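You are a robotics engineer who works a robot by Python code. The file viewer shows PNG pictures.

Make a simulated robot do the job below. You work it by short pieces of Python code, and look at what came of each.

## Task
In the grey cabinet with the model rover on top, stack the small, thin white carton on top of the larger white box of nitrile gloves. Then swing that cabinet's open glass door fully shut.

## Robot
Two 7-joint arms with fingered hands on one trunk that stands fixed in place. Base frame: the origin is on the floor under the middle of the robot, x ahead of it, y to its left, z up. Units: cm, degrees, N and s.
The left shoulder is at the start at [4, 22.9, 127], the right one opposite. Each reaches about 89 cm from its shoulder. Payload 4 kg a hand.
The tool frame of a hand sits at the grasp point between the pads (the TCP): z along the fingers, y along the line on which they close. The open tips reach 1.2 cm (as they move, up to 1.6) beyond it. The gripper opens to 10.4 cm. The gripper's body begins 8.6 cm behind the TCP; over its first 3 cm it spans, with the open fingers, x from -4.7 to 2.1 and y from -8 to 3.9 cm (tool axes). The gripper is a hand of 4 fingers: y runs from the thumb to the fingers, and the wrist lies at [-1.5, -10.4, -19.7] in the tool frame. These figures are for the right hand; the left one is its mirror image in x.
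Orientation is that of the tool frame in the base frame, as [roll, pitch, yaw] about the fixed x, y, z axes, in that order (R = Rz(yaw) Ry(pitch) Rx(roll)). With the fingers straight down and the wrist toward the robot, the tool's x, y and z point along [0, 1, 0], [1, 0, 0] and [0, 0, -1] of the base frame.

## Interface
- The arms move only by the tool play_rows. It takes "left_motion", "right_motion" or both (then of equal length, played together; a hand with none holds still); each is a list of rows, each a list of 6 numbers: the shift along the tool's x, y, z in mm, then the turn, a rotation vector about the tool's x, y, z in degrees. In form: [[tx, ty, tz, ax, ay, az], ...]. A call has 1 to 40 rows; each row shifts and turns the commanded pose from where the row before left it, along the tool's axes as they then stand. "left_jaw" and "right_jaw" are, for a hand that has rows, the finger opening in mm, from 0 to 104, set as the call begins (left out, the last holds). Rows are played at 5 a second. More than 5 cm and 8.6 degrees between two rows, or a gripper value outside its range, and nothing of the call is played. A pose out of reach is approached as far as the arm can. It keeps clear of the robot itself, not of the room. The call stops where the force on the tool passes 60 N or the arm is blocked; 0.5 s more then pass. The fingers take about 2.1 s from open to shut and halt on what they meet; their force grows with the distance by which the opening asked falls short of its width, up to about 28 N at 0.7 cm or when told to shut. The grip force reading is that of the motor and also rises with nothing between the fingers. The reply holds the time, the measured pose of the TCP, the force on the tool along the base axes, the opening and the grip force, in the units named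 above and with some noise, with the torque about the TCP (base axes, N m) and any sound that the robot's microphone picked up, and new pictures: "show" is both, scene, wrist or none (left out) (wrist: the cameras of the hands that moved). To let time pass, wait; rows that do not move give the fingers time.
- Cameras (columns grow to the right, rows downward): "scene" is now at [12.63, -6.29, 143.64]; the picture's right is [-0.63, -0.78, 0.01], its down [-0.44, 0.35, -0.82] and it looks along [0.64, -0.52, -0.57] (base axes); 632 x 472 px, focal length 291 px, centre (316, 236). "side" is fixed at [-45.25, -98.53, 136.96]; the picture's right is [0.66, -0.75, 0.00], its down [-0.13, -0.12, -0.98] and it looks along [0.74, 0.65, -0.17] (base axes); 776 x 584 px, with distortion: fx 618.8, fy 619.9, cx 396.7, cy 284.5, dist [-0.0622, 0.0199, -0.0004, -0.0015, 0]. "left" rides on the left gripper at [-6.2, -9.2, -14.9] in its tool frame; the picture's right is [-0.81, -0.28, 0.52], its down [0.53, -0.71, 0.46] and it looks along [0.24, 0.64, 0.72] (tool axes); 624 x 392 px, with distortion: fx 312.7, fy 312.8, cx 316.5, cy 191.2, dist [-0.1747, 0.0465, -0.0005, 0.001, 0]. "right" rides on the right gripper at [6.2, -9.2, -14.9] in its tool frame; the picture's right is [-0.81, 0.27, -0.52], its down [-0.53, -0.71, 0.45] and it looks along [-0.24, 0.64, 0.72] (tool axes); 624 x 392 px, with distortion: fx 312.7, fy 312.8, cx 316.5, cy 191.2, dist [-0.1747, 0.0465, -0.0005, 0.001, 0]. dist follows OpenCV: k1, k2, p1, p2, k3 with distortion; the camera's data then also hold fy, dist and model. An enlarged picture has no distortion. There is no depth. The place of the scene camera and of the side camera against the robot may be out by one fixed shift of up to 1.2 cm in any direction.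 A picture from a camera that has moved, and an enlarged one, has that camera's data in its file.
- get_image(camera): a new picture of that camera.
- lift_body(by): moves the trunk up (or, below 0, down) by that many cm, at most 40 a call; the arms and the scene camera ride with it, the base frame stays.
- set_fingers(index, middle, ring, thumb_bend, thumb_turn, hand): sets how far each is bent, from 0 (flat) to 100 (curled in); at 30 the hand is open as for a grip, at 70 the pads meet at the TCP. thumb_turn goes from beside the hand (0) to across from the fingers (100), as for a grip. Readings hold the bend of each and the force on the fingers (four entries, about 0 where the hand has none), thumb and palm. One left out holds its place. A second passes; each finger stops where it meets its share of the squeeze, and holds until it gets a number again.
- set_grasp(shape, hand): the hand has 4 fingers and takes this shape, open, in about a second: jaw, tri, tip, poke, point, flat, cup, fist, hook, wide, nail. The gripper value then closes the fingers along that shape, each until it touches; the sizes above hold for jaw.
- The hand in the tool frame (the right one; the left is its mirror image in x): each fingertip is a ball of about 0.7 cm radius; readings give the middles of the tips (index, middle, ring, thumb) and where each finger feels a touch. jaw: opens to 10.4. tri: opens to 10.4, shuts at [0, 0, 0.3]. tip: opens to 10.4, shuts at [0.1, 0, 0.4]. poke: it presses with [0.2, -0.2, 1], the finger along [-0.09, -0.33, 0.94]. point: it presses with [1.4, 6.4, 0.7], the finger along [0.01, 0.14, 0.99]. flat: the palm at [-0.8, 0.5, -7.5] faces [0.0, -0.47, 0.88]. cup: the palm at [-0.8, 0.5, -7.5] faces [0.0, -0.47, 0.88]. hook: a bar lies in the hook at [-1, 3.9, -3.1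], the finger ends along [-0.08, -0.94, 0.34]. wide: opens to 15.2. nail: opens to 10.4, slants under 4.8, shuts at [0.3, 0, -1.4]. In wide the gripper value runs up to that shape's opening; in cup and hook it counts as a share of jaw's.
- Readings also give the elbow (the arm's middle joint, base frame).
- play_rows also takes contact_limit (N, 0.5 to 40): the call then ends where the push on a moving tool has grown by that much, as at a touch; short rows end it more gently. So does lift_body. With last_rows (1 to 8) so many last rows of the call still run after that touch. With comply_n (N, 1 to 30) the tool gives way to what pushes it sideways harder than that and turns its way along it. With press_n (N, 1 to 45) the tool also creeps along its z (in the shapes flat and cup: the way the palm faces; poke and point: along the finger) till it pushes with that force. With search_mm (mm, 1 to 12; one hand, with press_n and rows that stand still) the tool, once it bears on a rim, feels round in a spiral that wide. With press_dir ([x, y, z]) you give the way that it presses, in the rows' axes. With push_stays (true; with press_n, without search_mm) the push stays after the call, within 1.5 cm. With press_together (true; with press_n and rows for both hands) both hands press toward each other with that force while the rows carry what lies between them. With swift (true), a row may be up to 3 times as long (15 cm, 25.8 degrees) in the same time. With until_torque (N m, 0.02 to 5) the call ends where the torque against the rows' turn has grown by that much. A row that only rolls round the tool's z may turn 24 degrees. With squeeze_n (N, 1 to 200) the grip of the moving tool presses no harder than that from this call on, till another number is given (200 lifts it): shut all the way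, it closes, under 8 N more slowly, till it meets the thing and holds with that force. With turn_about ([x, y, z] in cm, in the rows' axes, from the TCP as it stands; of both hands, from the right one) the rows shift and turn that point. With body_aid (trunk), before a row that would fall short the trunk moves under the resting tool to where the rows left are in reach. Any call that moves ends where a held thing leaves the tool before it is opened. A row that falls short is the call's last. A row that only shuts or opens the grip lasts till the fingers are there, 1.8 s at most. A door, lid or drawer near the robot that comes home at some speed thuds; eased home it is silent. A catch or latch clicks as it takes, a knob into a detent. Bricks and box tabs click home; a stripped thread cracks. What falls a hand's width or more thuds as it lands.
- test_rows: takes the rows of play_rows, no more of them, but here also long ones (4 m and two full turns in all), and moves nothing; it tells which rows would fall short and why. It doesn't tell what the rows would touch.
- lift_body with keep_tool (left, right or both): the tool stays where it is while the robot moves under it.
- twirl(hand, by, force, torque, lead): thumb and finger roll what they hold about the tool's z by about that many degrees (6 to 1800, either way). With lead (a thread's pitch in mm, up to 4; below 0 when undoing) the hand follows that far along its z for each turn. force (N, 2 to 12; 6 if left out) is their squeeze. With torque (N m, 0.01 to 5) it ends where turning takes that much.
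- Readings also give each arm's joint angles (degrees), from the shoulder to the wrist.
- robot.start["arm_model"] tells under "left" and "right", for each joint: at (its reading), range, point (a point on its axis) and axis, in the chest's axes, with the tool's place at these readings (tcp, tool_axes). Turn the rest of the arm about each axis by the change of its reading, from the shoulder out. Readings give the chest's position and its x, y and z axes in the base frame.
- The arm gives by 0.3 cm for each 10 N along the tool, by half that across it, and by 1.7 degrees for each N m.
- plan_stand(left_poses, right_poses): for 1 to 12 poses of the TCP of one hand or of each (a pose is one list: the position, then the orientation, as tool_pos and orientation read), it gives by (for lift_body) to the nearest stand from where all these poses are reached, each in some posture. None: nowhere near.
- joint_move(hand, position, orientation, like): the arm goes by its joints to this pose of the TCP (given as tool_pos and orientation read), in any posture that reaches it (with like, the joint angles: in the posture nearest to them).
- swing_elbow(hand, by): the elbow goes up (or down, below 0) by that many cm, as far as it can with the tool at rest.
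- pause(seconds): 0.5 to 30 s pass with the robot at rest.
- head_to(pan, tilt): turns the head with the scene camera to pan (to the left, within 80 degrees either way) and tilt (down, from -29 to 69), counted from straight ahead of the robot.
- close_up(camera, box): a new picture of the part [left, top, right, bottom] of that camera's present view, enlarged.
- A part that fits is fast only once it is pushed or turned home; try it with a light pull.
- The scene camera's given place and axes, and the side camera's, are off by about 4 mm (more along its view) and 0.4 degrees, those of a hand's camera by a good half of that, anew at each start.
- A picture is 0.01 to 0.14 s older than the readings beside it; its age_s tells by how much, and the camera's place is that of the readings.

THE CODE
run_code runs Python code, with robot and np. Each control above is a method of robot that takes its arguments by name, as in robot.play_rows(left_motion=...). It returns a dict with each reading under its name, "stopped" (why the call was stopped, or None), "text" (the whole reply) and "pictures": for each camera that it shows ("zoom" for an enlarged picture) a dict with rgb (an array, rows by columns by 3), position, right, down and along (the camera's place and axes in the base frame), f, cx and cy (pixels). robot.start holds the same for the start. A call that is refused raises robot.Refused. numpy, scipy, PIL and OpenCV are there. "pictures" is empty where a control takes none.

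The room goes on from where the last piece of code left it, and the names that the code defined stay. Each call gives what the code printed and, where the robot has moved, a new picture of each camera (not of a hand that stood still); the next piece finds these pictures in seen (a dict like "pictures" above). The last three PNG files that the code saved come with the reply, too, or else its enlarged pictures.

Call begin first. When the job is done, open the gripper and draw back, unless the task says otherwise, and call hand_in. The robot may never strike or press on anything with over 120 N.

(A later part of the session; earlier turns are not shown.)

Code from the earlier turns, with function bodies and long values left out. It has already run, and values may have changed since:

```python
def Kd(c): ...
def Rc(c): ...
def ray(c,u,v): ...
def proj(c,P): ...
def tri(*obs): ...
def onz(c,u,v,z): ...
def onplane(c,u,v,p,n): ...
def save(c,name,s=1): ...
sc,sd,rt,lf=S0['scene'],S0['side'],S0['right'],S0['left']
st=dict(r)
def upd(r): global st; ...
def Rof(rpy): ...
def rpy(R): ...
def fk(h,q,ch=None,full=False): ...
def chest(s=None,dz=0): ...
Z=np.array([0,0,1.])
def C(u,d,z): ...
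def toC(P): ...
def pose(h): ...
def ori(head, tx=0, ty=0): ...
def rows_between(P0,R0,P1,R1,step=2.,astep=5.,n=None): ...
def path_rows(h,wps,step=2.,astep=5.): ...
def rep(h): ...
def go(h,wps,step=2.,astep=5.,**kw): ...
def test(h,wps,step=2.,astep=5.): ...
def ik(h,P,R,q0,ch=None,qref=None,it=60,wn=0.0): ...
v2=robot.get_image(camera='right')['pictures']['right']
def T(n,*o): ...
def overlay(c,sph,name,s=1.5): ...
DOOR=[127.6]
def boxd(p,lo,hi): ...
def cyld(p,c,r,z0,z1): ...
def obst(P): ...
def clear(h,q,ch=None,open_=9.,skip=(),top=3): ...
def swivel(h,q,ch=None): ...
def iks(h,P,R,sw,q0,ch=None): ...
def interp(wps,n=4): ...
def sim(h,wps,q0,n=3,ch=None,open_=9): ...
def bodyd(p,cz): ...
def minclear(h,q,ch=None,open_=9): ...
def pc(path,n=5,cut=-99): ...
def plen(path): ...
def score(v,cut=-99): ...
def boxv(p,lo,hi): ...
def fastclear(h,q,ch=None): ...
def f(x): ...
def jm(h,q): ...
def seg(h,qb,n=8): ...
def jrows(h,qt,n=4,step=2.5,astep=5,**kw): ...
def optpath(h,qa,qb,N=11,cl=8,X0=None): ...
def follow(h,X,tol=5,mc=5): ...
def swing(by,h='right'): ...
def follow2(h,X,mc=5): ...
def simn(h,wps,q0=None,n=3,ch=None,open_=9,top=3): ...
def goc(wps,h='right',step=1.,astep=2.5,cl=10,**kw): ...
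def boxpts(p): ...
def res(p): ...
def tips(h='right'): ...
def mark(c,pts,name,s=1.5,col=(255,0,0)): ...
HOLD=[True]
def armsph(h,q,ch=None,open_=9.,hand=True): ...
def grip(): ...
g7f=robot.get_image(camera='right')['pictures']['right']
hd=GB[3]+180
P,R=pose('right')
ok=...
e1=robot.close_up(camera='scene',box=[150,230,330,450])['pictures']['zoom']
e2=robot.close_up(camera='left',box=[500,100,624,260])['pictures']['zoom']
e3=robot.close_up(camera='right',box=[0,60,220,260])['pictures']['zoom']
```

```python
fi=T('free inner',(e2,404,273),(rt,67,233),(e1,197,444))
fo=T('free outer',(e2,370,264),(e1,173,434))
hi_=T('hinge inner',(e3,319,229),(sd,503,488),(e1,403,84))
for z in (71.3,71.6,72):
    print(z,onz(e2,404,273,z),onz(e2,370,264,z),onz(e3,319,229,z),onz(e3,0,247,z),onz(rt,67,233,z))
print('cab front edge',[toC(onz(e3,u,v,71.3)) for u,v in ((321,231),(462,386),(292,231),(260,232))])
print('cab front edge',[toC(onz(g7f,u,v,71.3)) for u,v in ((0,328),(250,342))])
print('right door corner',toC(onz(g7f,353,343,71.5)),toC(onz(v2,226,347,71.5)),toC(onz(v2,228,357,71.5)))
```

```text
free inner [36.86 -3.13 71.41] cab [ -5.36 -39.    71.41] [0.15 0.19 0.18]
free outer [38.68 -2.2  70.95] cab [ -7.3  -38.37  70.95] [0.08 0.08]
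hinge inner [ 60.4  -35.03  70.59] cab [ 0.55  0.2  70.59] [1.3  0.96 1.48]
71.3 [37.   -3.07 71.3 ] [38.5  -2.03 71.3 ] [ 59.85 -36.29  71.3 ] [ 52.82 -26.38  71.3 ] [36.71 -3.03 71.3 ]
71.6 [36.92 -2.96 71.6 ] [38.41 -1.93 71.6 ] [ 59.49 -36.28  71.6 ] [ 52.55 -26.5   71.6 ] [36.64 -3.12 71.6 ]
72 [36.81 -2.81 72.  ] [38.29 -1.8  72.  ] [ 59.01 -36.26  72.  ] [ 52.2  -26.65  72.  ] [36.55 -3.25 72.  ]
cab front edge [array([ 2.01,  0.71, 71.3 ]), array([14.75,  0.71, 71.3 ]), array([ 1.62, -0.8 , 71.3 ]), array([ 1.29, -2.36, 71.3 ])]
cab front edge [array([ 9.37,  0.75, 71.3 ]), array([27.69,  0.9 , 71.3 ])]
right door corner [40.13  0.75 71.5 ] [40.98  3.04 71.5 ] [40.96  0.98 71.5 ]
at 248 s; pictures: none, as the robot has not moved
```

```python
H=np.array([61.1,-35.2,0]);DOOR[0]=124.3
_obst=obst
def obst(P):
    o=_obst(P)
    a=np.radians(DOOR[0]);e=np.array([np.cos(a),np.sin(a),0]);n=np.array([np.sin(a),-np.cos(a),0]);v=P-H
    o['door']=boxd(np.array([v@e,v@n,v[2]]),(0,-1.9,71),(40.3,0,182));return o
def sweepclear(h,q,ch=None):
    return sorted([(round(np.hypot(*(p-H)[:2])-r-40.5,1),n) for n,p,r in armsph(h,q,ch,3)])[:2]
q=np.array(st['right_joint angles']);P,R=pose('right')
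for dz in (5,10,15,20):
    q,e=ik('right',P,R,q,chest(dz=dz));print(dz,q.round(0),round(swivel('right',q,chest(dz=dz))),fk('right',q,chest(dz=dz),True)[2][3],clear('right',q,chest(dz=dz)))
r=upd(robot.lift_body(by=20,keep_tool='right'));rep('right');print(st['left_tool_pos'])
PARK=[(np.array([28,-48,86.]),ori(-50,18)),(np.array([14,-54,87.]),ori(-80,15)),(np.array([3,-57,88.]),ori(-100,15))]
qs=simn('right',PARK,open_=3,n=2)
for q in qs: print(fk('right',q,None,True)[2][[3,5]].ravel(),sweepclear('right',q))
print(test('right',PARK))
```

```text
5 [  4.  14.  36. 138.  20. -89.  -1.] 10 [  9.86 -33.25  73.03] [('palm-midshelf', 13.4), ('tip-bottom', 13.8), ('fing-midshelf', 14.4)]
10 [ -2.   9.  36. 135.  18. -79.  -4.] 10 [  6.45 -30.36  76.98] [('palm-midshelf', 13.4), ('tip-bottom', 13.8), ('fing-midshelf', 14.4)]
15 [ -6.   5.  35. 130.  18. -69.  -7.] 10 [  3.78 -27.99  81.57] [('palm-midshelf', 13.4), ('tip-bottom', 13.8), ('fing-midshelf', 14.4)]
20 [ -9.   3.  35. 125.  18. -59. -10.] 10 [  1.88 -26.27  86.51] [('palm-midshelf', 13.4), ('tip-bottom', 13.8), ('fing-midshelf', 14.4)]
right pos [43.66, -45.87, 83.88] cab [20.05 -3.97 83.88] ori [158.0, 0.0, 69.8] F [0.0, 0.2, 0.4] open 9.63 q [-10.0, 3.4, 34.6, 124.7, 18.8, -59.0, -9.3] elbow [ 37.02 -47.82  86.35] chest z 120.53 stopped None
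[31.5, 22.0, 129.16]
[26.4 -8.8 84.9] sw 7 [-15.  -7.  40. 136.   8. -63.  -2.] 0.0 [('fing-rdoor', 11.9), ('tip-rdoor', 12.4), ('palm-rdoor', 12.4)]
[ 32.6 -13.5  86. ] sw 5 [-17. -15.  47. 142.   1. -66.   3.] 2.41 [('fing-rdoor', 11.2), ('tip-rdoor', 12.4), ('palm-rdoor', 13.0)]
[ 39.7 -16.4  86.5] sw 8 [-18. -19.  56. 142.  -3. -69.  10.] 4.97 [('fing-rdoor', 13.3), ('tip-rdoor', 14.6), ('palm-rdoor', 14.8)]
[ 46.8 -19.2  87. ] sw 13 [-17. -19.  66. 142.  -5. -74.  16.] 5.31 [('fing-rdoor', 16.4), ('palm-rdoor', 17.7), ('tip-rdoor', 17.8)]
[ 51.7 -22.   87.5] sw 18 [-17. -18.  73. 142.  -5. -76.  21.] 5.22 [('fing-rdoor', 19.6), ('palm-rdoor', 20.8), ('tip-rdoor', 20.9)]
[ 56.7 -24.9  88. ] sw 21 [-18. -17.  81. 142.  -5. -79.  25.] 3.88 [('fing-rdoor', 22.7), ('palm-rdoor', 23.7), ('tip-rdoor', 23.8)]
[ -1.22 -20.78  86.68  21.38 -38.68  99.86] [(np.float64(-15.5), 'fing'), (np.float64(-15.3), 'fing')]
[ -2.98 -15.77  87.77  16.88 -37.17 100.11] [(np.float64(-7.3), 'fing'), (np.float64(-7.3), 'fing')]
[ -3.38 -14.06  88.3   13.34 -38.55  99.49] [(np.float64(-3.1), 'cam'), (np.float64(-0.0), 'cam')]
[ -3.3  -14.5   88.16   9.95 -40.66 100.2 ] [(np.float64(0.3), 'cam'), (np.float64(4.0), 'cam')]
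[ -4.   -14.68  88.31   6.74 -41.77 100.79] [(np.float64(3.9), 'cam'), (np.float64(7.8), 'cam')]
[ -4.67 -15.77  88.26   3.74 -43.01 102.12] [(np.float64(7.7), 'cam'), (np.float64(11.6), 'cam')]
right hand would fall short: row 9, 10, 11, 12, 14 (row 9: joint 4 at its end (1 is at the shoulder); short by 0.8 cm and 1.0 degrees; the last pose is in reach with the trunk moved by 5.0 cm; with body_aid the robot looks for a place from which the rows are in reach)
right fingertips at the last pose, as now bent (base frame): [[3.9, -55.4, 93.6], [2.4, -55.0, 93.4], [1.0, -54.3, 93.9], [4.8, -58.9, 90.4]]
at 251 s; pictures: scene, left, side
```

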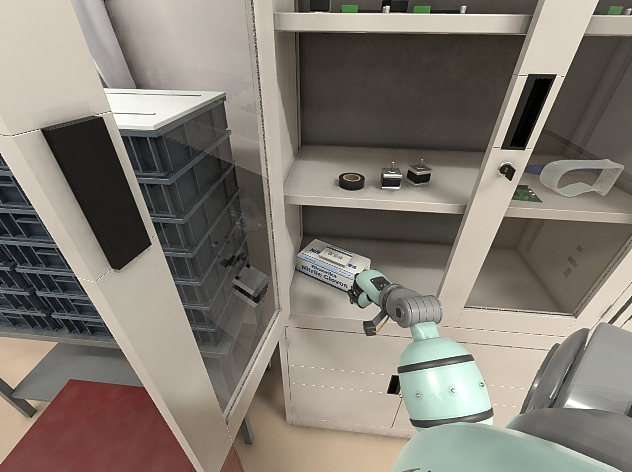

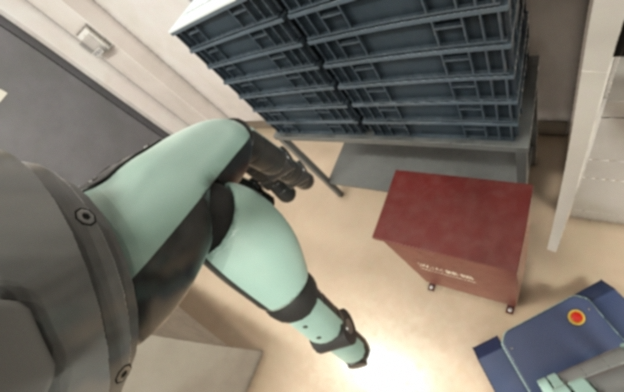

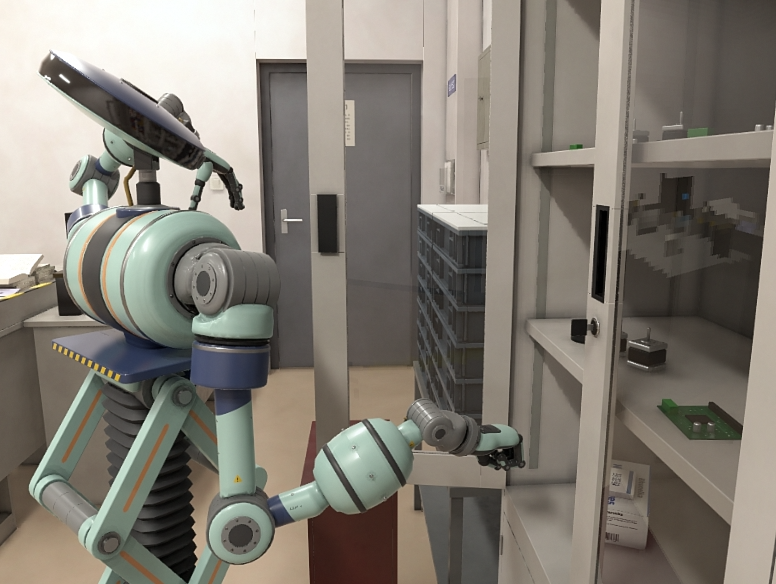

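```python
PARK=[(np.array([32,-45,79.]),ori(-20,18)),(np.array([20,-44,75.]),ori(-15,10)),(np.array([10,-43,72.]),ori(-15,4))]
qs=simn('right',PARK,open_=3,n=2)
for q in qs: print(fk('right',q,None,True)[2][[3,5]].ravel(),sweepclear('right',q))
print(test('right',PARK))
hb=robot.head_to(pan=-78,tilt=65)['pictures']['scene'];save(hb,'a.png')
r=upd(robot.head_to(pan=-35,tilt=34))
```

```text
[23.9 -8.4 81.4] sw 18 [-20.   1.  37. 128.  24. -56. -11.] 0.0 [('tip-bottom', 12.2), ('palm-rdoor', 14.1), ('fing-bottom', 14.4)]
[ 27.7 -12.8  79. ] sw 29 [-30.  -2.  40. 130.  30. -50. -14.] 0.0 [('tip-bottom', 13.0), ('fing-rdoor', 13.6), ('palm-rdoor', 13.9)]
[ 31.6 -17.4  77. ] sw 45 [-40.  -1.  41. 131.  39. -47. -19.] 0.0 [('fing-rdoor', 14.7), ('tip-bottom', 15.6), ('tip-rdoor', 15.6)]
[ 35.5 -22.   75. ] sw 63 [-50.  -1.  41. 129.  48. -42. -24.] 0.0 [('fing-rdoor', 17.6), ('palm-rdoor', 18.7), ('fing-bottom', 18.7)]
[ 38.6 -25.9  73.5] sw 77 [-57.  -2.  41. 128.  54. -38. -29.] 0.0 [('fing-rdoor', 20.9), ('fing-bottom', 21.8), ('palm-rdoor', 22.0)]
[ 41.8 -29.8  72. ] sw 90 [-64.  -3.  40. 126.  60. -34. -35.] 0.0 [('fing-rdoor', 24.6), ('fing-bottom', 25.1), ('palm-rdoor', 25.6)]
[ -4.17 -25.24  87.44  21.76 -41.14  96.37] [(np.float64(-18.5), 'fing'), (np.float64(-18.3), 'fing')]
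[ -9.81 -23.83  89.58  16.42 -40.93  94.52] [(np.float64(-13.5), 'fing'), (np.float64(-13.2), 'fing')]
[-15.15 -24.03  92.89  11.34 -41.42  93.61] [(np.float64(-8.2), 'fing'), (np.float64(-8.1), 'fing')]
[-19.65 -24.32  96.95   6.36 -41.9   92.6 ] [(np.float64(-2.8), 'fing'), (np.float64(-2.8), 'fing')]
[-22.38 -23.59 100.23   2.27 -41.64  91.8 ] [(np.float64(1.8), 'fing'), (np.float64(1.8), 'fing')]
[-24.51 -23.22 103.53  -1.79 -41.39  90.94] [(np.float64(6.4), 'fing'), (np.float64(6.5), 'fing')]
every row is in reach
right fingertips at the last pose, as now bent (base frame): [[9.2, -42.5, 77.8], [8.6, -44.0, 77.7], [7.9, -45.3, 78.3], [12.0, -41.8, 74.1]]
at 254 s; pictures: scene, side, a.png
```

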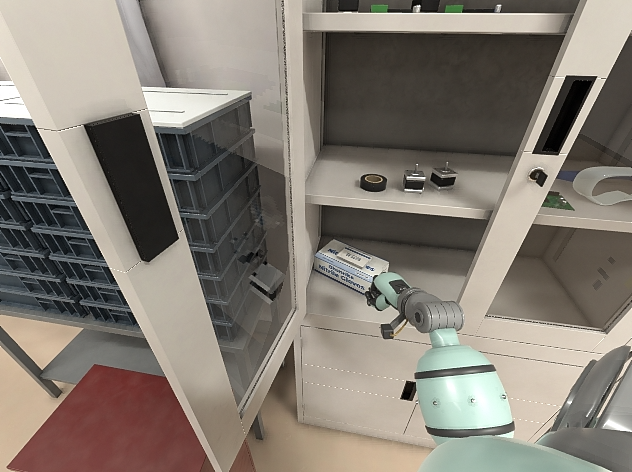

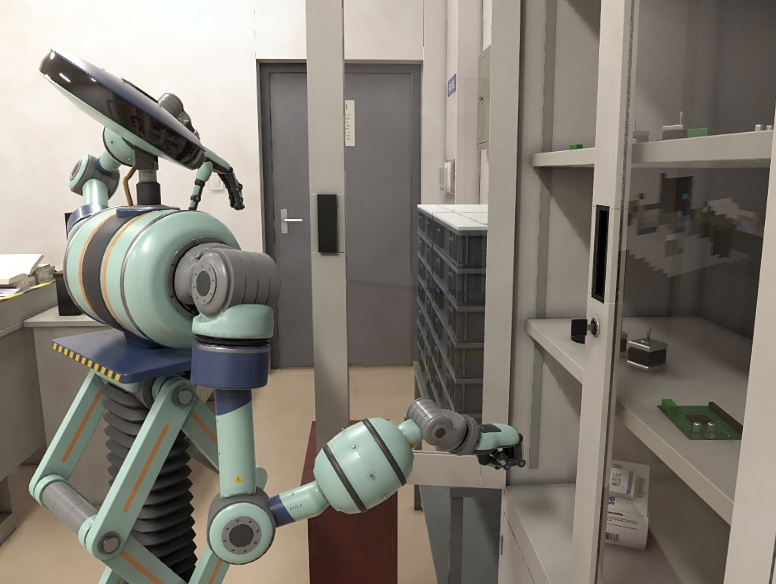

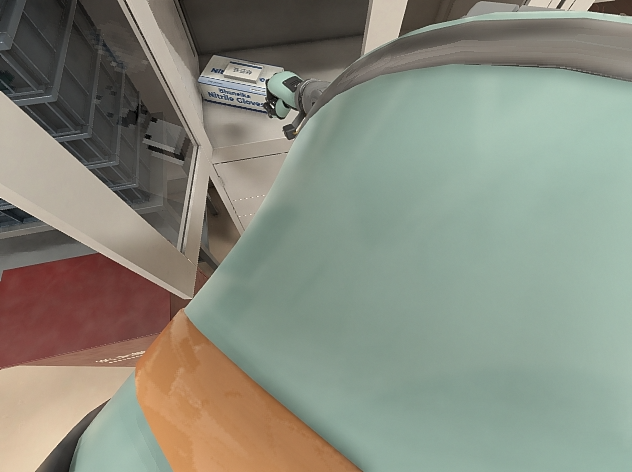

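```python
r=swing(2.5)
PARK=[(np.array([32,-45,79.]),ori(-15,18)),(np.array([20,-44,75.]),ori(-10,10)),(np.array([11,-43,72.]),ori(-10,4))]
qs=simn('right',PARK,open_=3,n=1)
for q in qs: print(fk('right',q,None,True)[2][[3,5]].ravel(),sweepclear('right',q))
for wp in PARK:
    if not goc([wp],step=1.5,astep=3,cl=8): break
print(sweepclear('right',st['right_joint angles']),st['right_elbow'])
```

```text
swing 2.5 q [-17.5, 16.2, 26.7, 124.8, 15.6, -54.4, 9.2] sw 29 E [-3.28, -33.93, 88.59] [('palm-midshelf', 13.5), ('tip-bottom', 13.8), ('fing-midshelf', 14.4)] []
[ 27.7 -12.8  79. ] sw 53 [-41.  15.  32. 129.  29. -40.   3.] 0.0 [('tip-bottom', 12.9), ('fing-rdoor', 13.8), ('palm-rdoor', 13.9)]
[ 35.5 -22.   75. ] sw 89 [-63.  18.  32. 128.  42. -26.  -5.] 0.0 [('fing-rdoor', 17.7), ('palm-rdoor', 18.6), ('fing-bottom', 18.7)]
[ 41.1 -29.1  72. ] sw 91 [-64.   2.  38. 125.  63. -34. -38.] 0.37 [('fing-rdoor', 23.7), ('fing-bottom', 24.2), ('palm-rdoor', 24.6)]
[-14.32 -33.48  94.36  16.12 -42.3   94.52] [(np.float64(-13.6), 'fing'), (np.float64(-13.3), 'fing')]
[-22.22 -34.96 103.97   6.23 -43.1   92.6 ] [(np.float64(-2.9), 'fing'), (np.float64(-2.8), 'fing')]
[-24.46 -25.81 103.71  -0.7  -42.43  90.9 ] [(np.float64(5.0), 'fing'), (np.float64(5.2), 'fing')]
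right pos [31.84, -45.13, 78.88] cab [ 27.89 -12.86  78.88] ori [162.2, -0.3, 75.2] F [-0.5, -0.5, 0.0] open 9.63 q [-41.5, 15.8, 31.8, 128.5, 30.0, -39.8, 2.5] elbow [ 53.41 -54.4   94.65] chest z 120.56 stopped None
   sw 54 [('tip-bottom', 11.7), ('fing-rdoor', 13.5), ('tip-rdoor', 13.7)]
right pos [20.08, -44.15, 75.07] cab [ 35.51 -21.86  75.07] ori [170.0, 0.3, 80.3] F [0.0, 0.7, -0.6] open 9.63 q [-62.8, 18.3, 31.7, 128.1, 41.2, -26.9, -4.8] elbow [ 60.17 -58.95 103.59] chest z 120.56 stopped None
   sw 88 [('tip-bottom', 16.5), ('fing-rdoor', 16.5), ('tip-rdoor', 16.5)]
right pos [10.97, -42.96, 71.87] cab [ 41.11 -29.15  71.87] ori [176.0, -0.3, 80.0] F [-0.1, -0.4, 0.1] open 9.63 q [-68.1, 6.9, 34.3, 124.5, 60.9, -27.7, -32.2] elbow [ 57.35 -65.56 105.97] chest z 120.73 stopped None
   sw 99 [('fing-rdoor', 22.8), ('tip-rdoor', 23.0), ('tip-bottom', 23.0)]
[(np.float64(5.3), 'fing'), (np.float64(5.4), 'fing')] [-26.26, -28.7, 105.97]
at 271 s; pictures: scene, right, side
```

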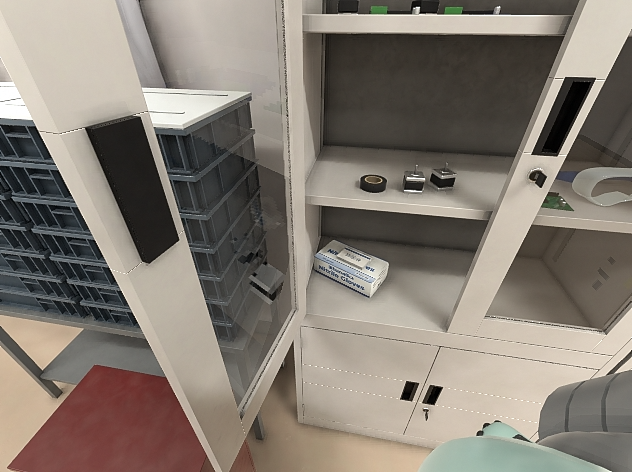

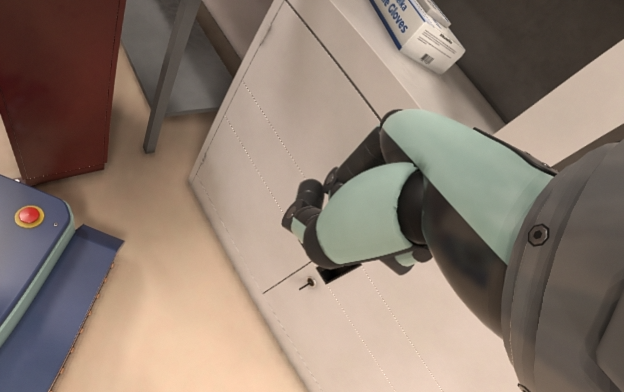

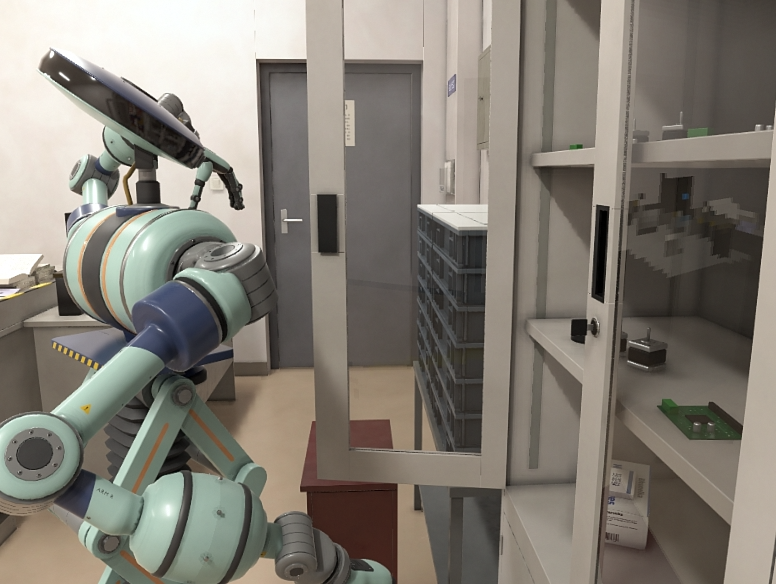

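```python
a=robot.close_up(camera='scene',box=[290,150,480,310])
r=upd(robot.set_grasp(shape='flat',hand='left'));r=upd(robot.pause(seconds=.5));LT=np.array(st['left_fingertips']);print(LT)
def doorframe(th):
    a=np.radians(th);return np.array([np.cos(a),np.sin(a),0]),np.array([np.sin(a),-np.cos(a),0])
def pushpose(th,R,T,z,r=37.,gap=0,rad=.7):
    e,n=doorframe(th);Wp=T@R.T;i=np.argmin(Wp@n)
    mid=Wp[1] if len(Wp)>1 else Wp[0]
    P=H+e*(r-(Wp[i]@e+mid@e)/2)+n*(gap+rad-Wp[i]@n);P[2]=z-mid[2];return P
def lo(th): return ori(np.interp(th,[124,160,200],[-92,-100,-92]),25)
ZP=111
L0=[(np.array([36,22,124.]),ori(-35,10)),(np.array([42,15,116.]),ori(-75,22)),(pushpose(124.3,lo(124),LT[:3],ZP,gap=3),lo(124))]
qs=simn('left',L0,n=2,open_=12)
q=qs[-1]
for th in range(125,206,10):
    DOOR[0]=th;P=pushpose(th,lo(th),LT[:3],ZP);q,e=ik('left',P,lo(th),q);pts=fk('left',q,None,True)[2]
    print(th,P,q.round(0),round(e,2),'E',pts[3],'W',pts[5],clear('left',q,None,12,(('tip','door'),('fing','door')),2))
DOOR[0]=124.3
print(test('left',L0+[(pushpose(th,lo(th),LT[:3],ZP),lo(th)) for th in range(125,206,5)],step=5,astep=8))
```

```text
[[-1.14  9.29 -1.97]
 [ 1.07 10.58 -1.98]
 [ 3.31  9.68 -2.31]
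 [-4.04  5.58 -4.57]]
[-21.  -59.  126.6] sw 73 [ 131.   71.  -73.  136.  -73.   90. -125.] 0.0 [('fing-door', 20.6), ('tip-door', 20.7), ('palm-door', 21.9)]
[-22.5 -57.4 124. ] sw 71 [ 123.   79.  -74.  137.  -73.   75. -148.] 0.0 [('tip-door', 19.0), ('fing-door', 19.3), ('palm-door', 21.5)]
[-22.2 -52.8 120. ] sw 77 [ 108.   79.  -76.  134.  -69.   57. -170.] 1.42 [('tip-door', 14.5), ('fing-door', 15.2), ('palm-door', 18.4)]
[-21.8 -48.2 116. ] sw 26 [  46.   33.   -3.  125.  -84.   97. -170.] 6.82 [('tip-door', 11.1), ('fing-door', 12.2), ('palm-door', 16.1)]
[-19.3 -44.2 110.4] sw 20 [  40.   22.   -6.  121.  -90.  100. -170.] 10.85 [('tip-door', 7.7), ('fing-door', 8.9), ('palm-door', 12.5)]
[-16.9 -40.3 104.7] sw 26 [  38.   21.  -16.  113.  -90.   92. -170.] 15.45 [('tip-door', 5.8), ('fing-door', 7.1), ('palm-door', 10.0)]
125 [ 41.23   3.97 104.73] [  37.   24.  -20.  120.  -90.   87. -170.] 13.85 E [26.69 35.84 96.48] W [ 44.06  21.4  118.72] [('palm-door', 6.8), ('flange-door', 15.3)]
135 [ 36.3   -0.2  104.73] [  41.   30.  -34.  128.  -91.   74. -170.] 11.17 E [27.25 38.64 98.73] W [ 39.53  17.2  118.57] [('palm-door', 7.0), ('flange-door', 15.8)]
145 [ 32.18  -5.28 104.73] [  63.   38.  -64.  133.  -92.   49. -170.] 7.47 E [ 31.78  41.84 108.2 ] W [ 35.86  12.11 118.38] [('palm-door', 7.1), ('flange-door', 16.3)]
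155 [ 28.16 -10.12 104.73] [  90.   32.  -94.  135. -102.   25. -170.] 0.21 E [ 36.47  38.62 120.  ] W [ 32.38   7.24 118.2 ] [('palm-door', 7.7), ('flange-door', 17.5)]
165 [ 25.85 -16.14 104.73] [  87.   20.  -92.  131. -117.   31. -154.] 0.0 E [ 39.05  31.62 118.37] W [ 30.12   1.21 118.2 ] [('palm-door', 8.2), ('flange-door', 18.0)]
175 [ 24.31 -22.46 104.73] [  83.    7.  -89.  125. -127.   38. -145.] 0.0 E [ 39.92  24.31 116.27] W [ 27.96  -4.97 118.2 ] [('palm-door', 8.3), ('flange-door', 18.0)]
185 [ 23.88 -28.92 104.73] [  82.   -4.  -89.  116. -130.   41. -142.] 0.0 E [ 39.43  17.68 115.53] W [ 26.92 -11.31 118.2 ] [('palm-door', 7.9), ('flange-door', 17.7)]
195 [ 24.57 -35.3  104.73] [  82.  -13.  -89.  103. -130.   40. -143.] 0.0 E [ 38.08  11.99 115.8 ] W [ 26.99 -17.61 118.2 ] [('palm-door', 7.4), ('flange-door', 16.9)]
205 [ 25.34 -41.78 104.73] [  84.  -21.  -90.   88. -126.   36. -147.] 2.86 E [ 36.49   7.77 116.87] W [ 29.29 -23.07 117.96] [('palm-door', 6.6), ('tip-midshelf', 14.9)]
left hand would fall short: row 9, 10, 11, 12, 13, 14 (row 9: joint 7 at its end (1 is at the shoulder); short by 0.5 cm and 2.0 degrees; another posture of the arm reaches the last pose; with body_aid the robot looks for a place from which the rows are in reach)
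left fingertips at the last pose, as now bent (base frame): [[24.0, -49.3, 110.4], [26.2, -50.6, 110.8], [28.4, -49.6, 110.8], [21.3, -44.7, 111.2]]
at 273 s; pictures: scene, left, side, 205_zoom.png
```

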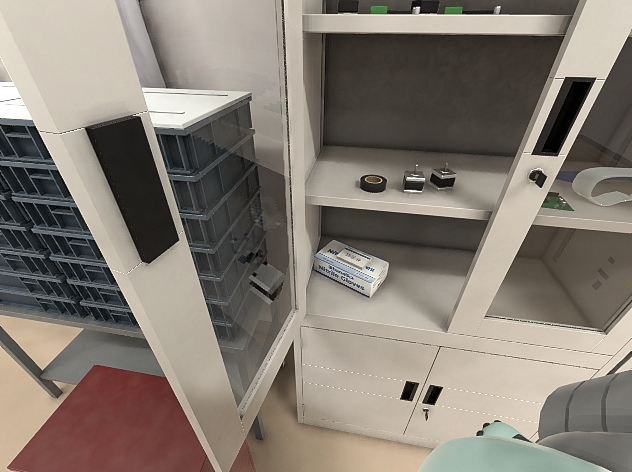

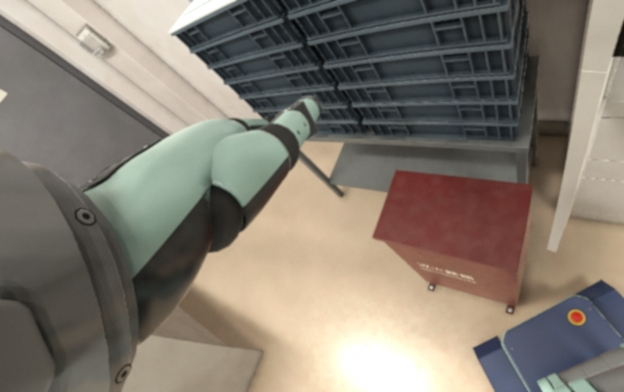

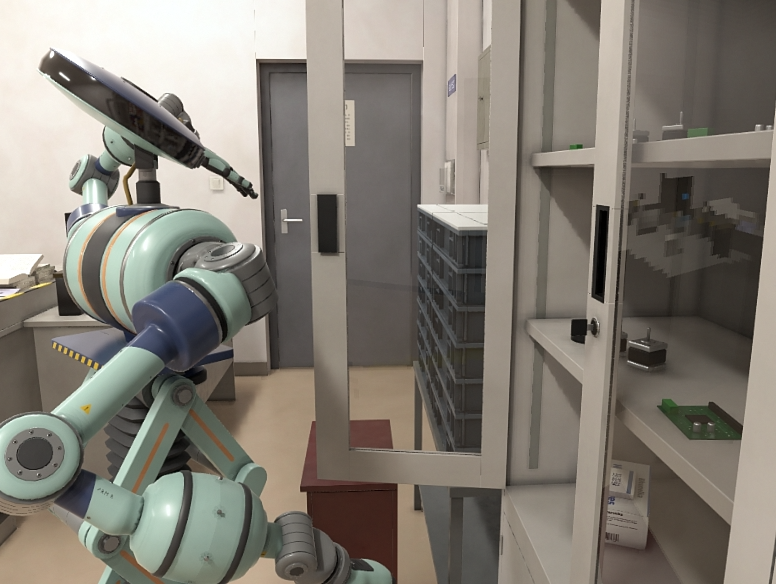

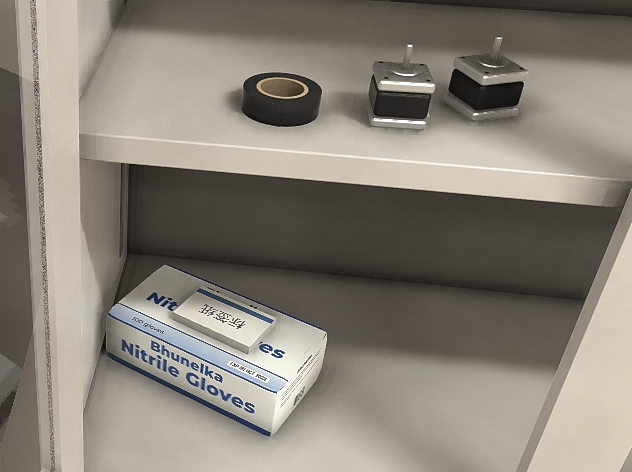

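```python
def hori(psi,pitch=0,rho=0,side=-1):
    a=np.radians(psi);p=np.radians(pitch);f=np.array([np.cos(a)*np.cos(p),np.sin(a)*np.cos(p),np.sin(p)])
    m0=np.array([np.cos(a+side*np.pi/2),np.sin(a+side*np.pi/2),0]);dn=-Z+f*f[2];dn/=np.linalg.norm(dn)
    m=m0*np.cos(np.radians(rho))+dn*np.sin(np.radians(rho));c,s=np.cos(np.radians(28)),np.sin(np.radians(28))
    y=c*f-s*m;z=s*f+c*m;return np.array([np.cross(y,z),y,z]).T
def lo(th): return hori(np.interp(th,[124,160,200],[-80,-92,-88]),-15,30)
L0=[(np.array([38,23,124.]),hori(-20,-25,65)),(np.array([43,15,115.]),hori(-60,-20,40)),(pushpose(124.3,lo(124),LT[:3],ZP,gap=3),lo(124))]
qs=simn('left',L0,n=2,open_=12)
q=qs[-1]
for th in range(125,206,10):
    DOOR[0]=th;P=pushpose(th,lo(th),LT[:3],ZP);q,e=ik('left',P,lo(th),q);pts=fk('left',q,None,True)[2]
    print(th,P,q.round(0),round(e,2),'E',pts[3],'W',pts[5],clear('left',q,None,12,(('tip','door'),('fing','door')),2))
DOOR[0]=124.3
print(test('left',L0+[(pushpose(th,lo(th),LT[:3],ZP),lo(th)) for th in range(125,206,5)],step=5,astep=8))
```

```text
[-22.  -58.6 126.6] sw 72 [ 131.   71.  -76.  133.  -72.   91. -113.] 0.0 [('tip-door', 22.7), ('fing-door', 22.9), ('cam-door', 23.2)]
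[-24.6 -56.7 124. ] sw 72 [ 122.   79.  -79.  131.  -73.   77. -122.] 0.0 [('tip-door', 23.3), ('fing-door', 23.9), ('palm-door', 25.5)]
[-23.6 -52.1 119.5] sw 80 [ 111.   77.  -84.  125.  -63.   61. -141.] 0.0 [('tip-door', 18.6), ('fing-door', 19.7), ('palm-door', 22.4)]
[-22.5 -47.5 115. ] sw 86 [  98.   68.  -86.  114.  -46.   55. -165.] 0.0 [('tip-door', 14.7), ('fing-door', 16.2), ('palm-door', 19.7)]
[-16.9 -46.1 112.9] sw 88 [  93.   63.  -87.  116.  -42.   52. -170.] 0.0 [('tip-door', 7.9), ('fing-door', 9.7), ('palm-door', 13.8)]
[-11.2 -44.8 110.8] sw 83 [  80.   55.  -78.  117.  -43.   52. -170.] 0.07 [('tip-door', 1.4), ('fing-door', 3.2), ('palm-door', 7.7)]
125 [ 34.07   3.22 110.83] [  81.   55.  -79.  123.  -46.   48. -166.] 0.0 E [ 27.8   49.32 117.61] W [ 42.71  21.49 120.41] [('palm-door', 5.1), ('flange-door', 14.9)]
135 [ 29.31  -0.49 110.83] [  83.   50.  -82.  129.  -51.   42. -158.] 0.0 E [ 29.85  47.51 118.04] W [ 38.99  17.26 120.41] [('palm-door', 5.8), ('flange-door', 15.5)]
145 [ 25.36  -5.1  110.83] [  87.   42.  -87.  132.  -58.   35. -149.] 0.0 E [ 33.34  43.6  119.08] W [ 36.06  12.05 120.4 ] [('palm-door', 6.4), ('flange-door', 16.1)]
155 [ 22.39 -10.45 110.83] [  91.   30.  -91.  131.  -64.   29. -141.] 0.0 E [ 36.97  37.61 120.7 ] W [ 34.07   6.05 120.4 ] [('palm-door', 7.0), ('flange-door', 16.7)]
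165 [ 19.42 -16.03 110.83] [  97.   18.  -96.  128.  -72.   20. -128.] 0.0 E [ 39.17  30.74 124.09] W [ 31.44   0.23 120.4 ] [('palm-door', 7.5), ('flange-door', 17.3)]
175 [ 18.03 -22.47 110.83] [ 105.    5. -101.  121.  -80.   11. -115.] 0.0 E [ 39.37  23.12 128.4 ] W [ 29.76  -6.   120.4 ] [('palm-door', 7.7), ('flange-door', 17.4)]
185 [ 17.75 -29.03 110.83] [ 106.   -6. -101.  111.  -81.    9. -110.] 0.0 E [ 38.66  16.67 128.9 ] W [ 29.19 -12.36 120.4 ] [('palm-door', 7.8), ('flange-door', 16.9)]
195 [ 18.6  -35.51 110.83] [ 100.  -14.  -97.   98.  -77.   16. -118.] 0.0 E [ 37.96  11.55 125.42] W [ 29.75 -18.65 120.4 ] [('palm-door', 7.6), ('flange-door', 15.9)]
205 [ 20.62 -41.67 110.83] [  91.  -21.  -91.   81.  -72.   26. -131.] 2.45 E [ 36.72   7.77 121.05] W [ 33.27 -23.72 120.42] [('palm-door', 6.9), ('flange-door', 14.5)]
every row is in reach
left fingertips at the last pose, as now bent (base frame): [[25.7, -49.5, 112.8], [27.3, -50.2, 110.9], [28.3, -48.7, 109.3], [24.6, -45.9, 116.7]]
at 273 s; pictures: scene, side
```

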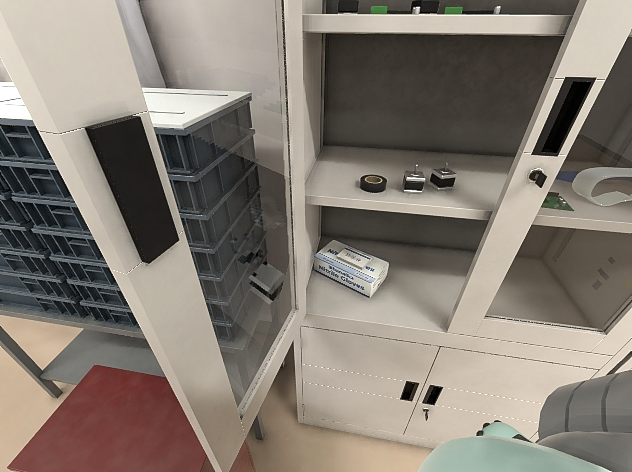

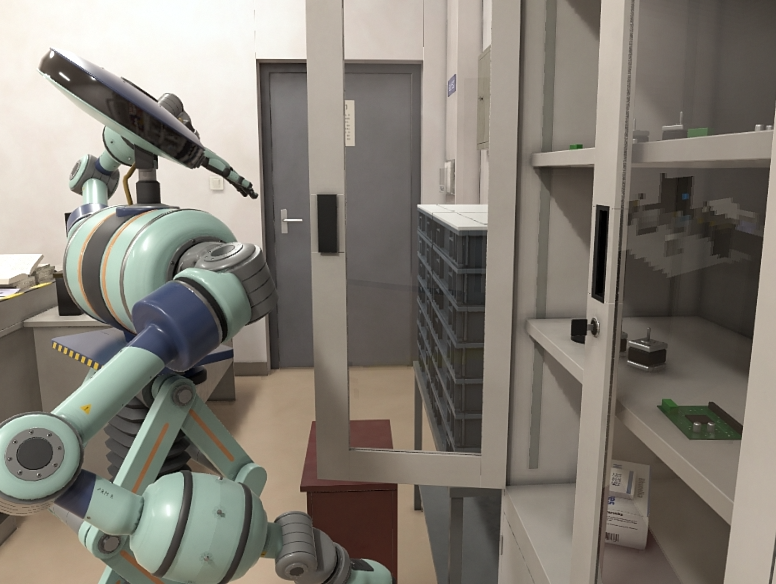

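```python
bn=T('bins top front right',(sc,164,168),(rt,237,35),(lf,386,39))
def lo(th): return hori(np.interp(th,[124,160,200],[-80,-92,-88]),-23,20)
ZP=109
L0=[(np.array([38,23,124.]),hori(-20,-28,60)),(np.array([41,14,115.]),hori(-60,-25,30)),(pushpose(124.3,lo(124),LT[:3],ZP,gap=3),lo(124))]
qs=simn('left',L0,n=1,open_=12)
print([round(np.min([np.linalg.norm((p-bn)[:2])-r for n,p,r in armsph('left',q)]),1) for q in qs])
def gol(wps,step=1.2,astep=3,cl=6):
    for wp in wps:
        r=go('left',[wp],step,astep,contact_limit=cl)
        if r['stopped']: return False
    return True
if toC(bn)[1]>-25: gol(L0);print(tips('left'))
```

```text
bins top front right [ 67.94 -16.8  123.89] cab [-17.67  -7.36 123.89] [0.27 0.15 0.21]
[-24.6 -56.7 124. ] sw 72 [ 121.   79.  -79.  130.  -70.   77. -120.] 0.0 [('tip-door', 23.5), ('fing-door', 24.3), ('cam-door', 26.0)]
[-20.4 -48.2 115. ] sw 87 [  98.   69.  -87.  117.  -46.   55. -154.] 0.0 [('tip-door', 13.1), ('fing-door', 14.9), ('palm-door', 18.6)]
[-10.6 -44.8 111.1] sw 89 [  90.   54.  -89.  116.  -39.   52. -161.] 0.0 [('tip-door', 1.1), ('fing-door', 3.0), ('palm-door', 7.3)]
[np.float64(45.1), np.float64(34.9), np.float64(31.0)]
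left pos [38.06, 23.18, 124.04] cab [-24.81 -56.76 124.04] ori [-176.8, 25.8, 85.2] F [0.0, -0.2, 0.6] open 0.0 q [120.1, 79.3, -77.2, 129.4, -70.8, 77.8, -119.8] elbow [-29.51 -98.81 125.93] chest z 120.73 stopped None
left pos [40.96, 13.91, 115.0] cab [-20.31 -48.15 115.  ] ori [-164.6, 51.9, 66.3] F [0.2, -0.9, -0.2] open 0.0 q [97.8, 68.4, -86.1, 116.8, -45.5, 56.1, -153.2] elbow [-33.2  -91.85 122.96] chest z 120.25 stopped None
left pos [36.39, 4.56, 111.11] cab [-10.47 -44.77 111.11] ori [-157.6, 60.2, 56.4] F [0.4, 0.5, 0.4] open 0.0 q [89.5, 54.0, -87.9, 116.3, -39.0, 52.1, -160.8] elbow [-35.13 -83.03 120.48] chest z 120.45 stopped None
[[ 43.06  -2.31 111.29]
 [ 44.4   -2.42 109.09]
 [ 44.74  -0.63 107.47]
 [ 42.14   0.7  115.71]]
at 288 s; pictures: scene, left, side
```

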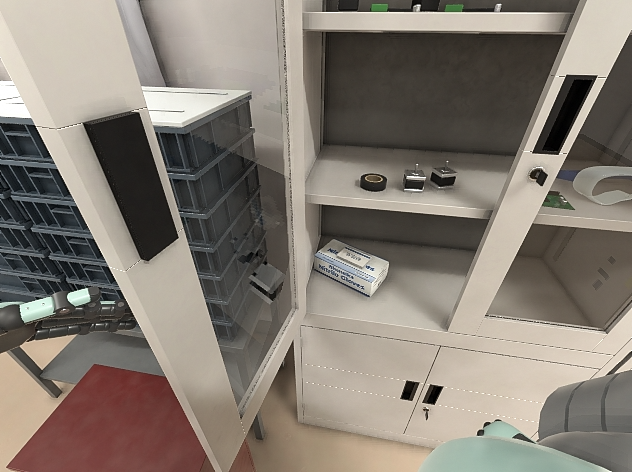

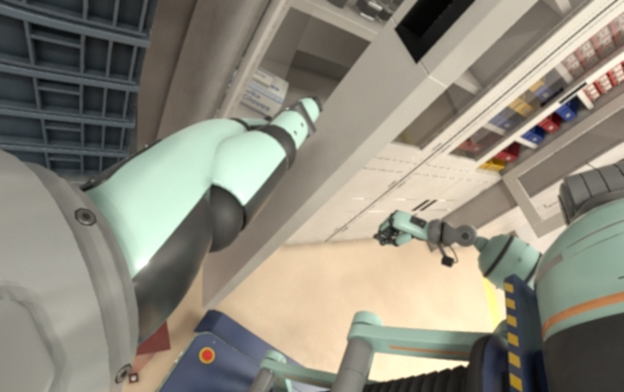

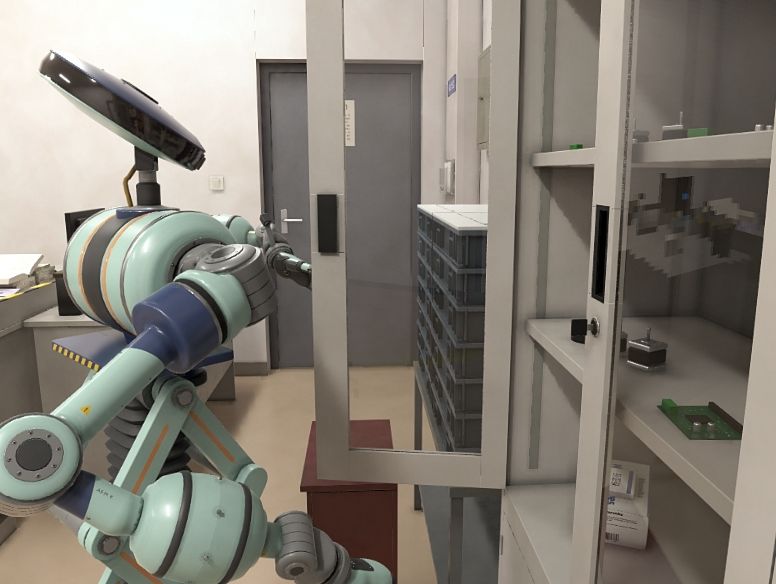

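```python
def arc(ths,r=36.5): return [(pushpose(th,lo(th),LT[:3],ZP,r=r),lo(th)) for th in ths]
r=go('left',arc([123,126,130,135,140]),0.5,2,contact_limit=15)
print(st['left_finger forces'],r.get('left_touch'),tips('left'),[l for l in r['text'].split('\n') if 'sound' in l or 'heard' in l])
```

```text
left pos [27.1, -3.31, 111.06] cab [  1.67 -45.78 111.06] ori [-156.4, 60.0, 52.2] F [-0.2, 0.0, 0.1] open 9.58 q [93.6, 44.0, -92.1, 129.4, -48.1, 37.9, -145.5] elbow [-34.74 -77.48 122.11] chest z 120.46 stopped None
[0.0, 0.0, 0.1, 0.0, 0.1, 0.0] None [[ 33.62 -10.9  111.29]
 [ 34.43 -10.97 108.92]
 [ 34.92  -9.21 107.31]
 [ 32.5   -7.72 115.59]] []
at 294 s; pictures: scene, left, side
```

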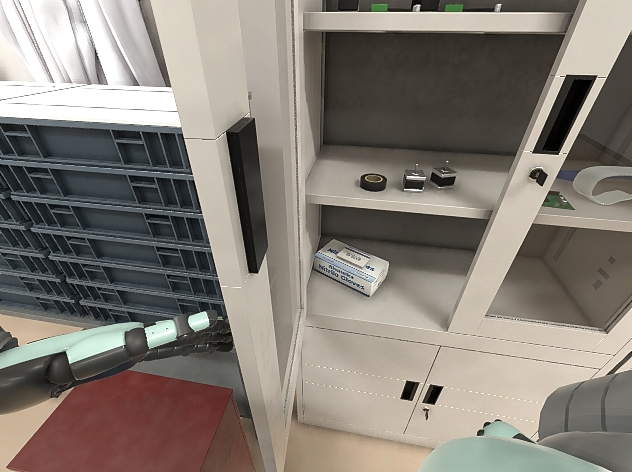

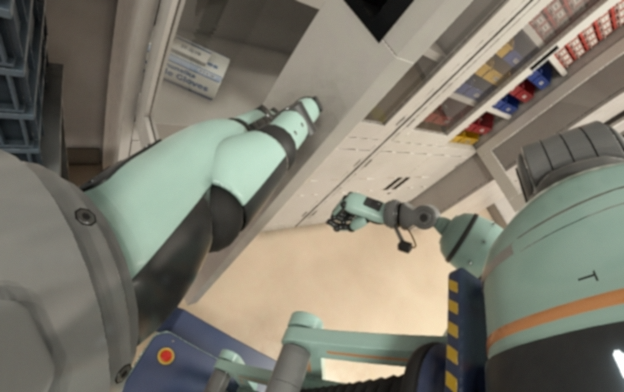

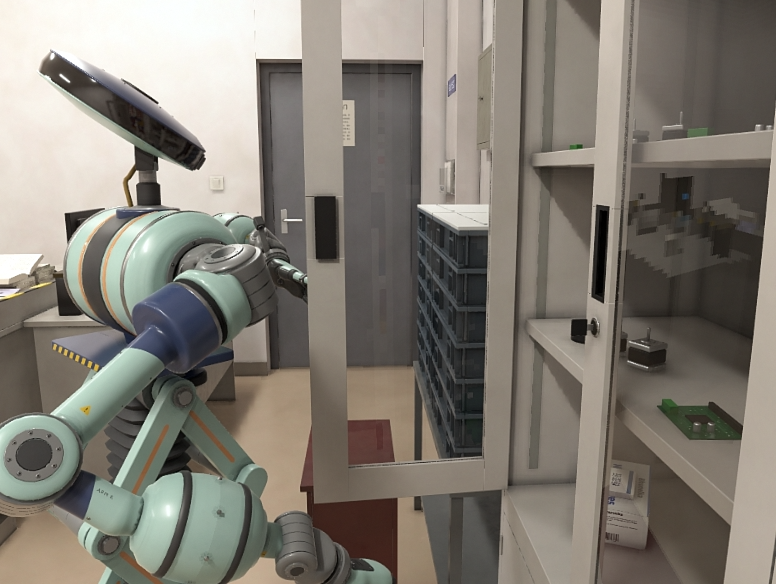

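```python
r=go('left',arc(range(145,171,5)),0.5,2,contact_limit=12)
print(st['left_finger forces'],tips('left'),st['right_force'])
```

```text
left pos [18.94, -19.9, 111.08] cab [ 19.17 -39.82 111.08] ori [-156.7, 59.5, 45.8] F [-0.6, -0.8, -0.3] open 9.58 q [104.7, 9.5, -100.6, 121.8, -57.3, 17.2, -126.2] elbow [-26.4  -58.92 128.87] chest z 120.71 stopped None
[0.1, 0.0, 0.0, 0.0, 0.0, 0.1] [[ 24.61 -28.14 111.32]
 [ 25.42 -28.29 108.96]
 [ 26.11 -26.59 107.36]
 [ 23.8  -24.88 115.63]] [0.5, 0.2, -0.2]
at 302 s; pictures: scene, left, side
```

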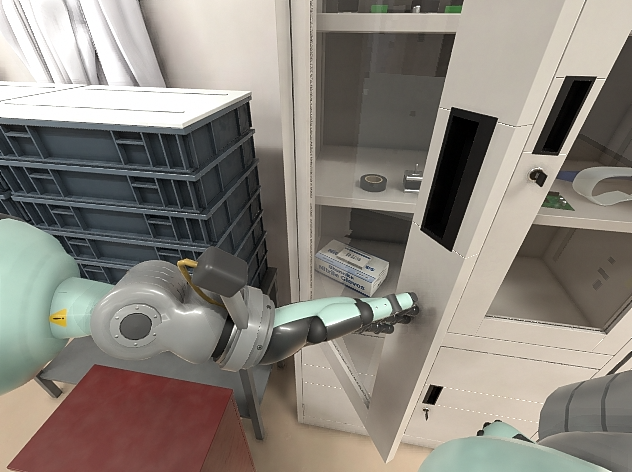

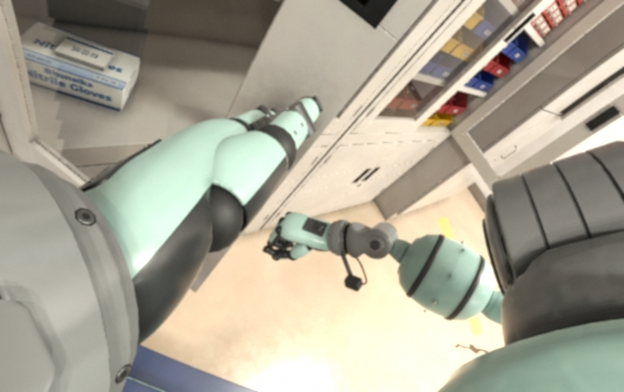

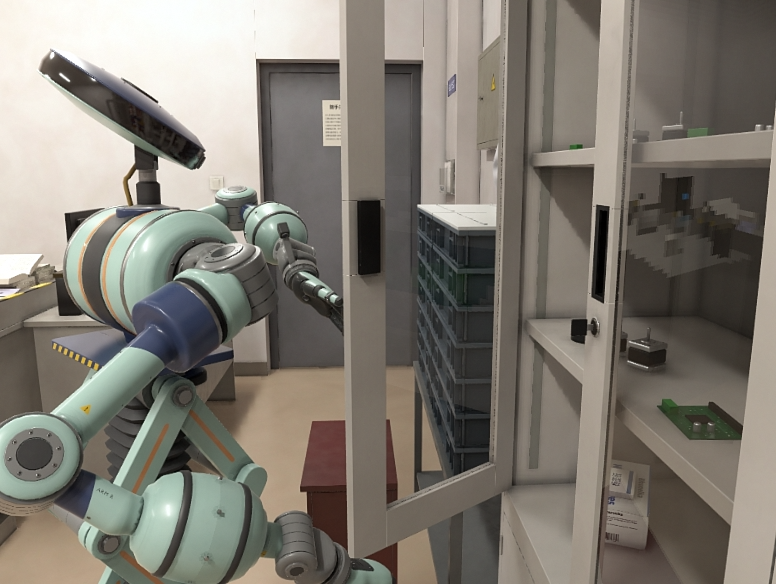

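```python
def lo(th): return hori(np.interp(th,[124,160,185,205],[-80,-92,-90,-93]),np.interp(th,[170,205],[-23,-20]),20)
wp=arc([175,180,185,190,195,200,203])
t=test('left',wp,step=2);print(t)
if 'every row' not in t: wp=wp[:-2]
r=go('left',wp,0.5,2,contact_limit=12)
print(st['left_finger forces'],tips('left'),st['right_force'])
```

```text
every row is in reach
left fingertips at the last pose, as now bent (base frame): [[26.3, -48.4, 111.5], [27.1, -48.8, 109.1], [27.9, -47.2, 107.5], [25.7, -45.0, 115.6]]
left pos [20.87, -40.27, 110.7] cab [ 32.21 -24.05 110.7 ] ori [-160.6, 62.2, 41.1] F [0.1, -0.1, -0.5] open 9.58 q [86.6, -22.0, -88.1, 78.0, -62.9, 34.4, -134.9] elbow [-11.24 -47.79 118.88] chest z 120.76 stopped None
[0.0, 0.0, 0.0, 0.0, 0.0, 0.0] [[ 26.35 -48.62 111.34]
 [ 27.2  -48.91 108.98]
 [ 27.85 -47.32 107.29]
 [ 25.68 -45.1  115.47]] [1.1, -1.2, 0.0]
at 312 s; pictures: scene, left, side
```

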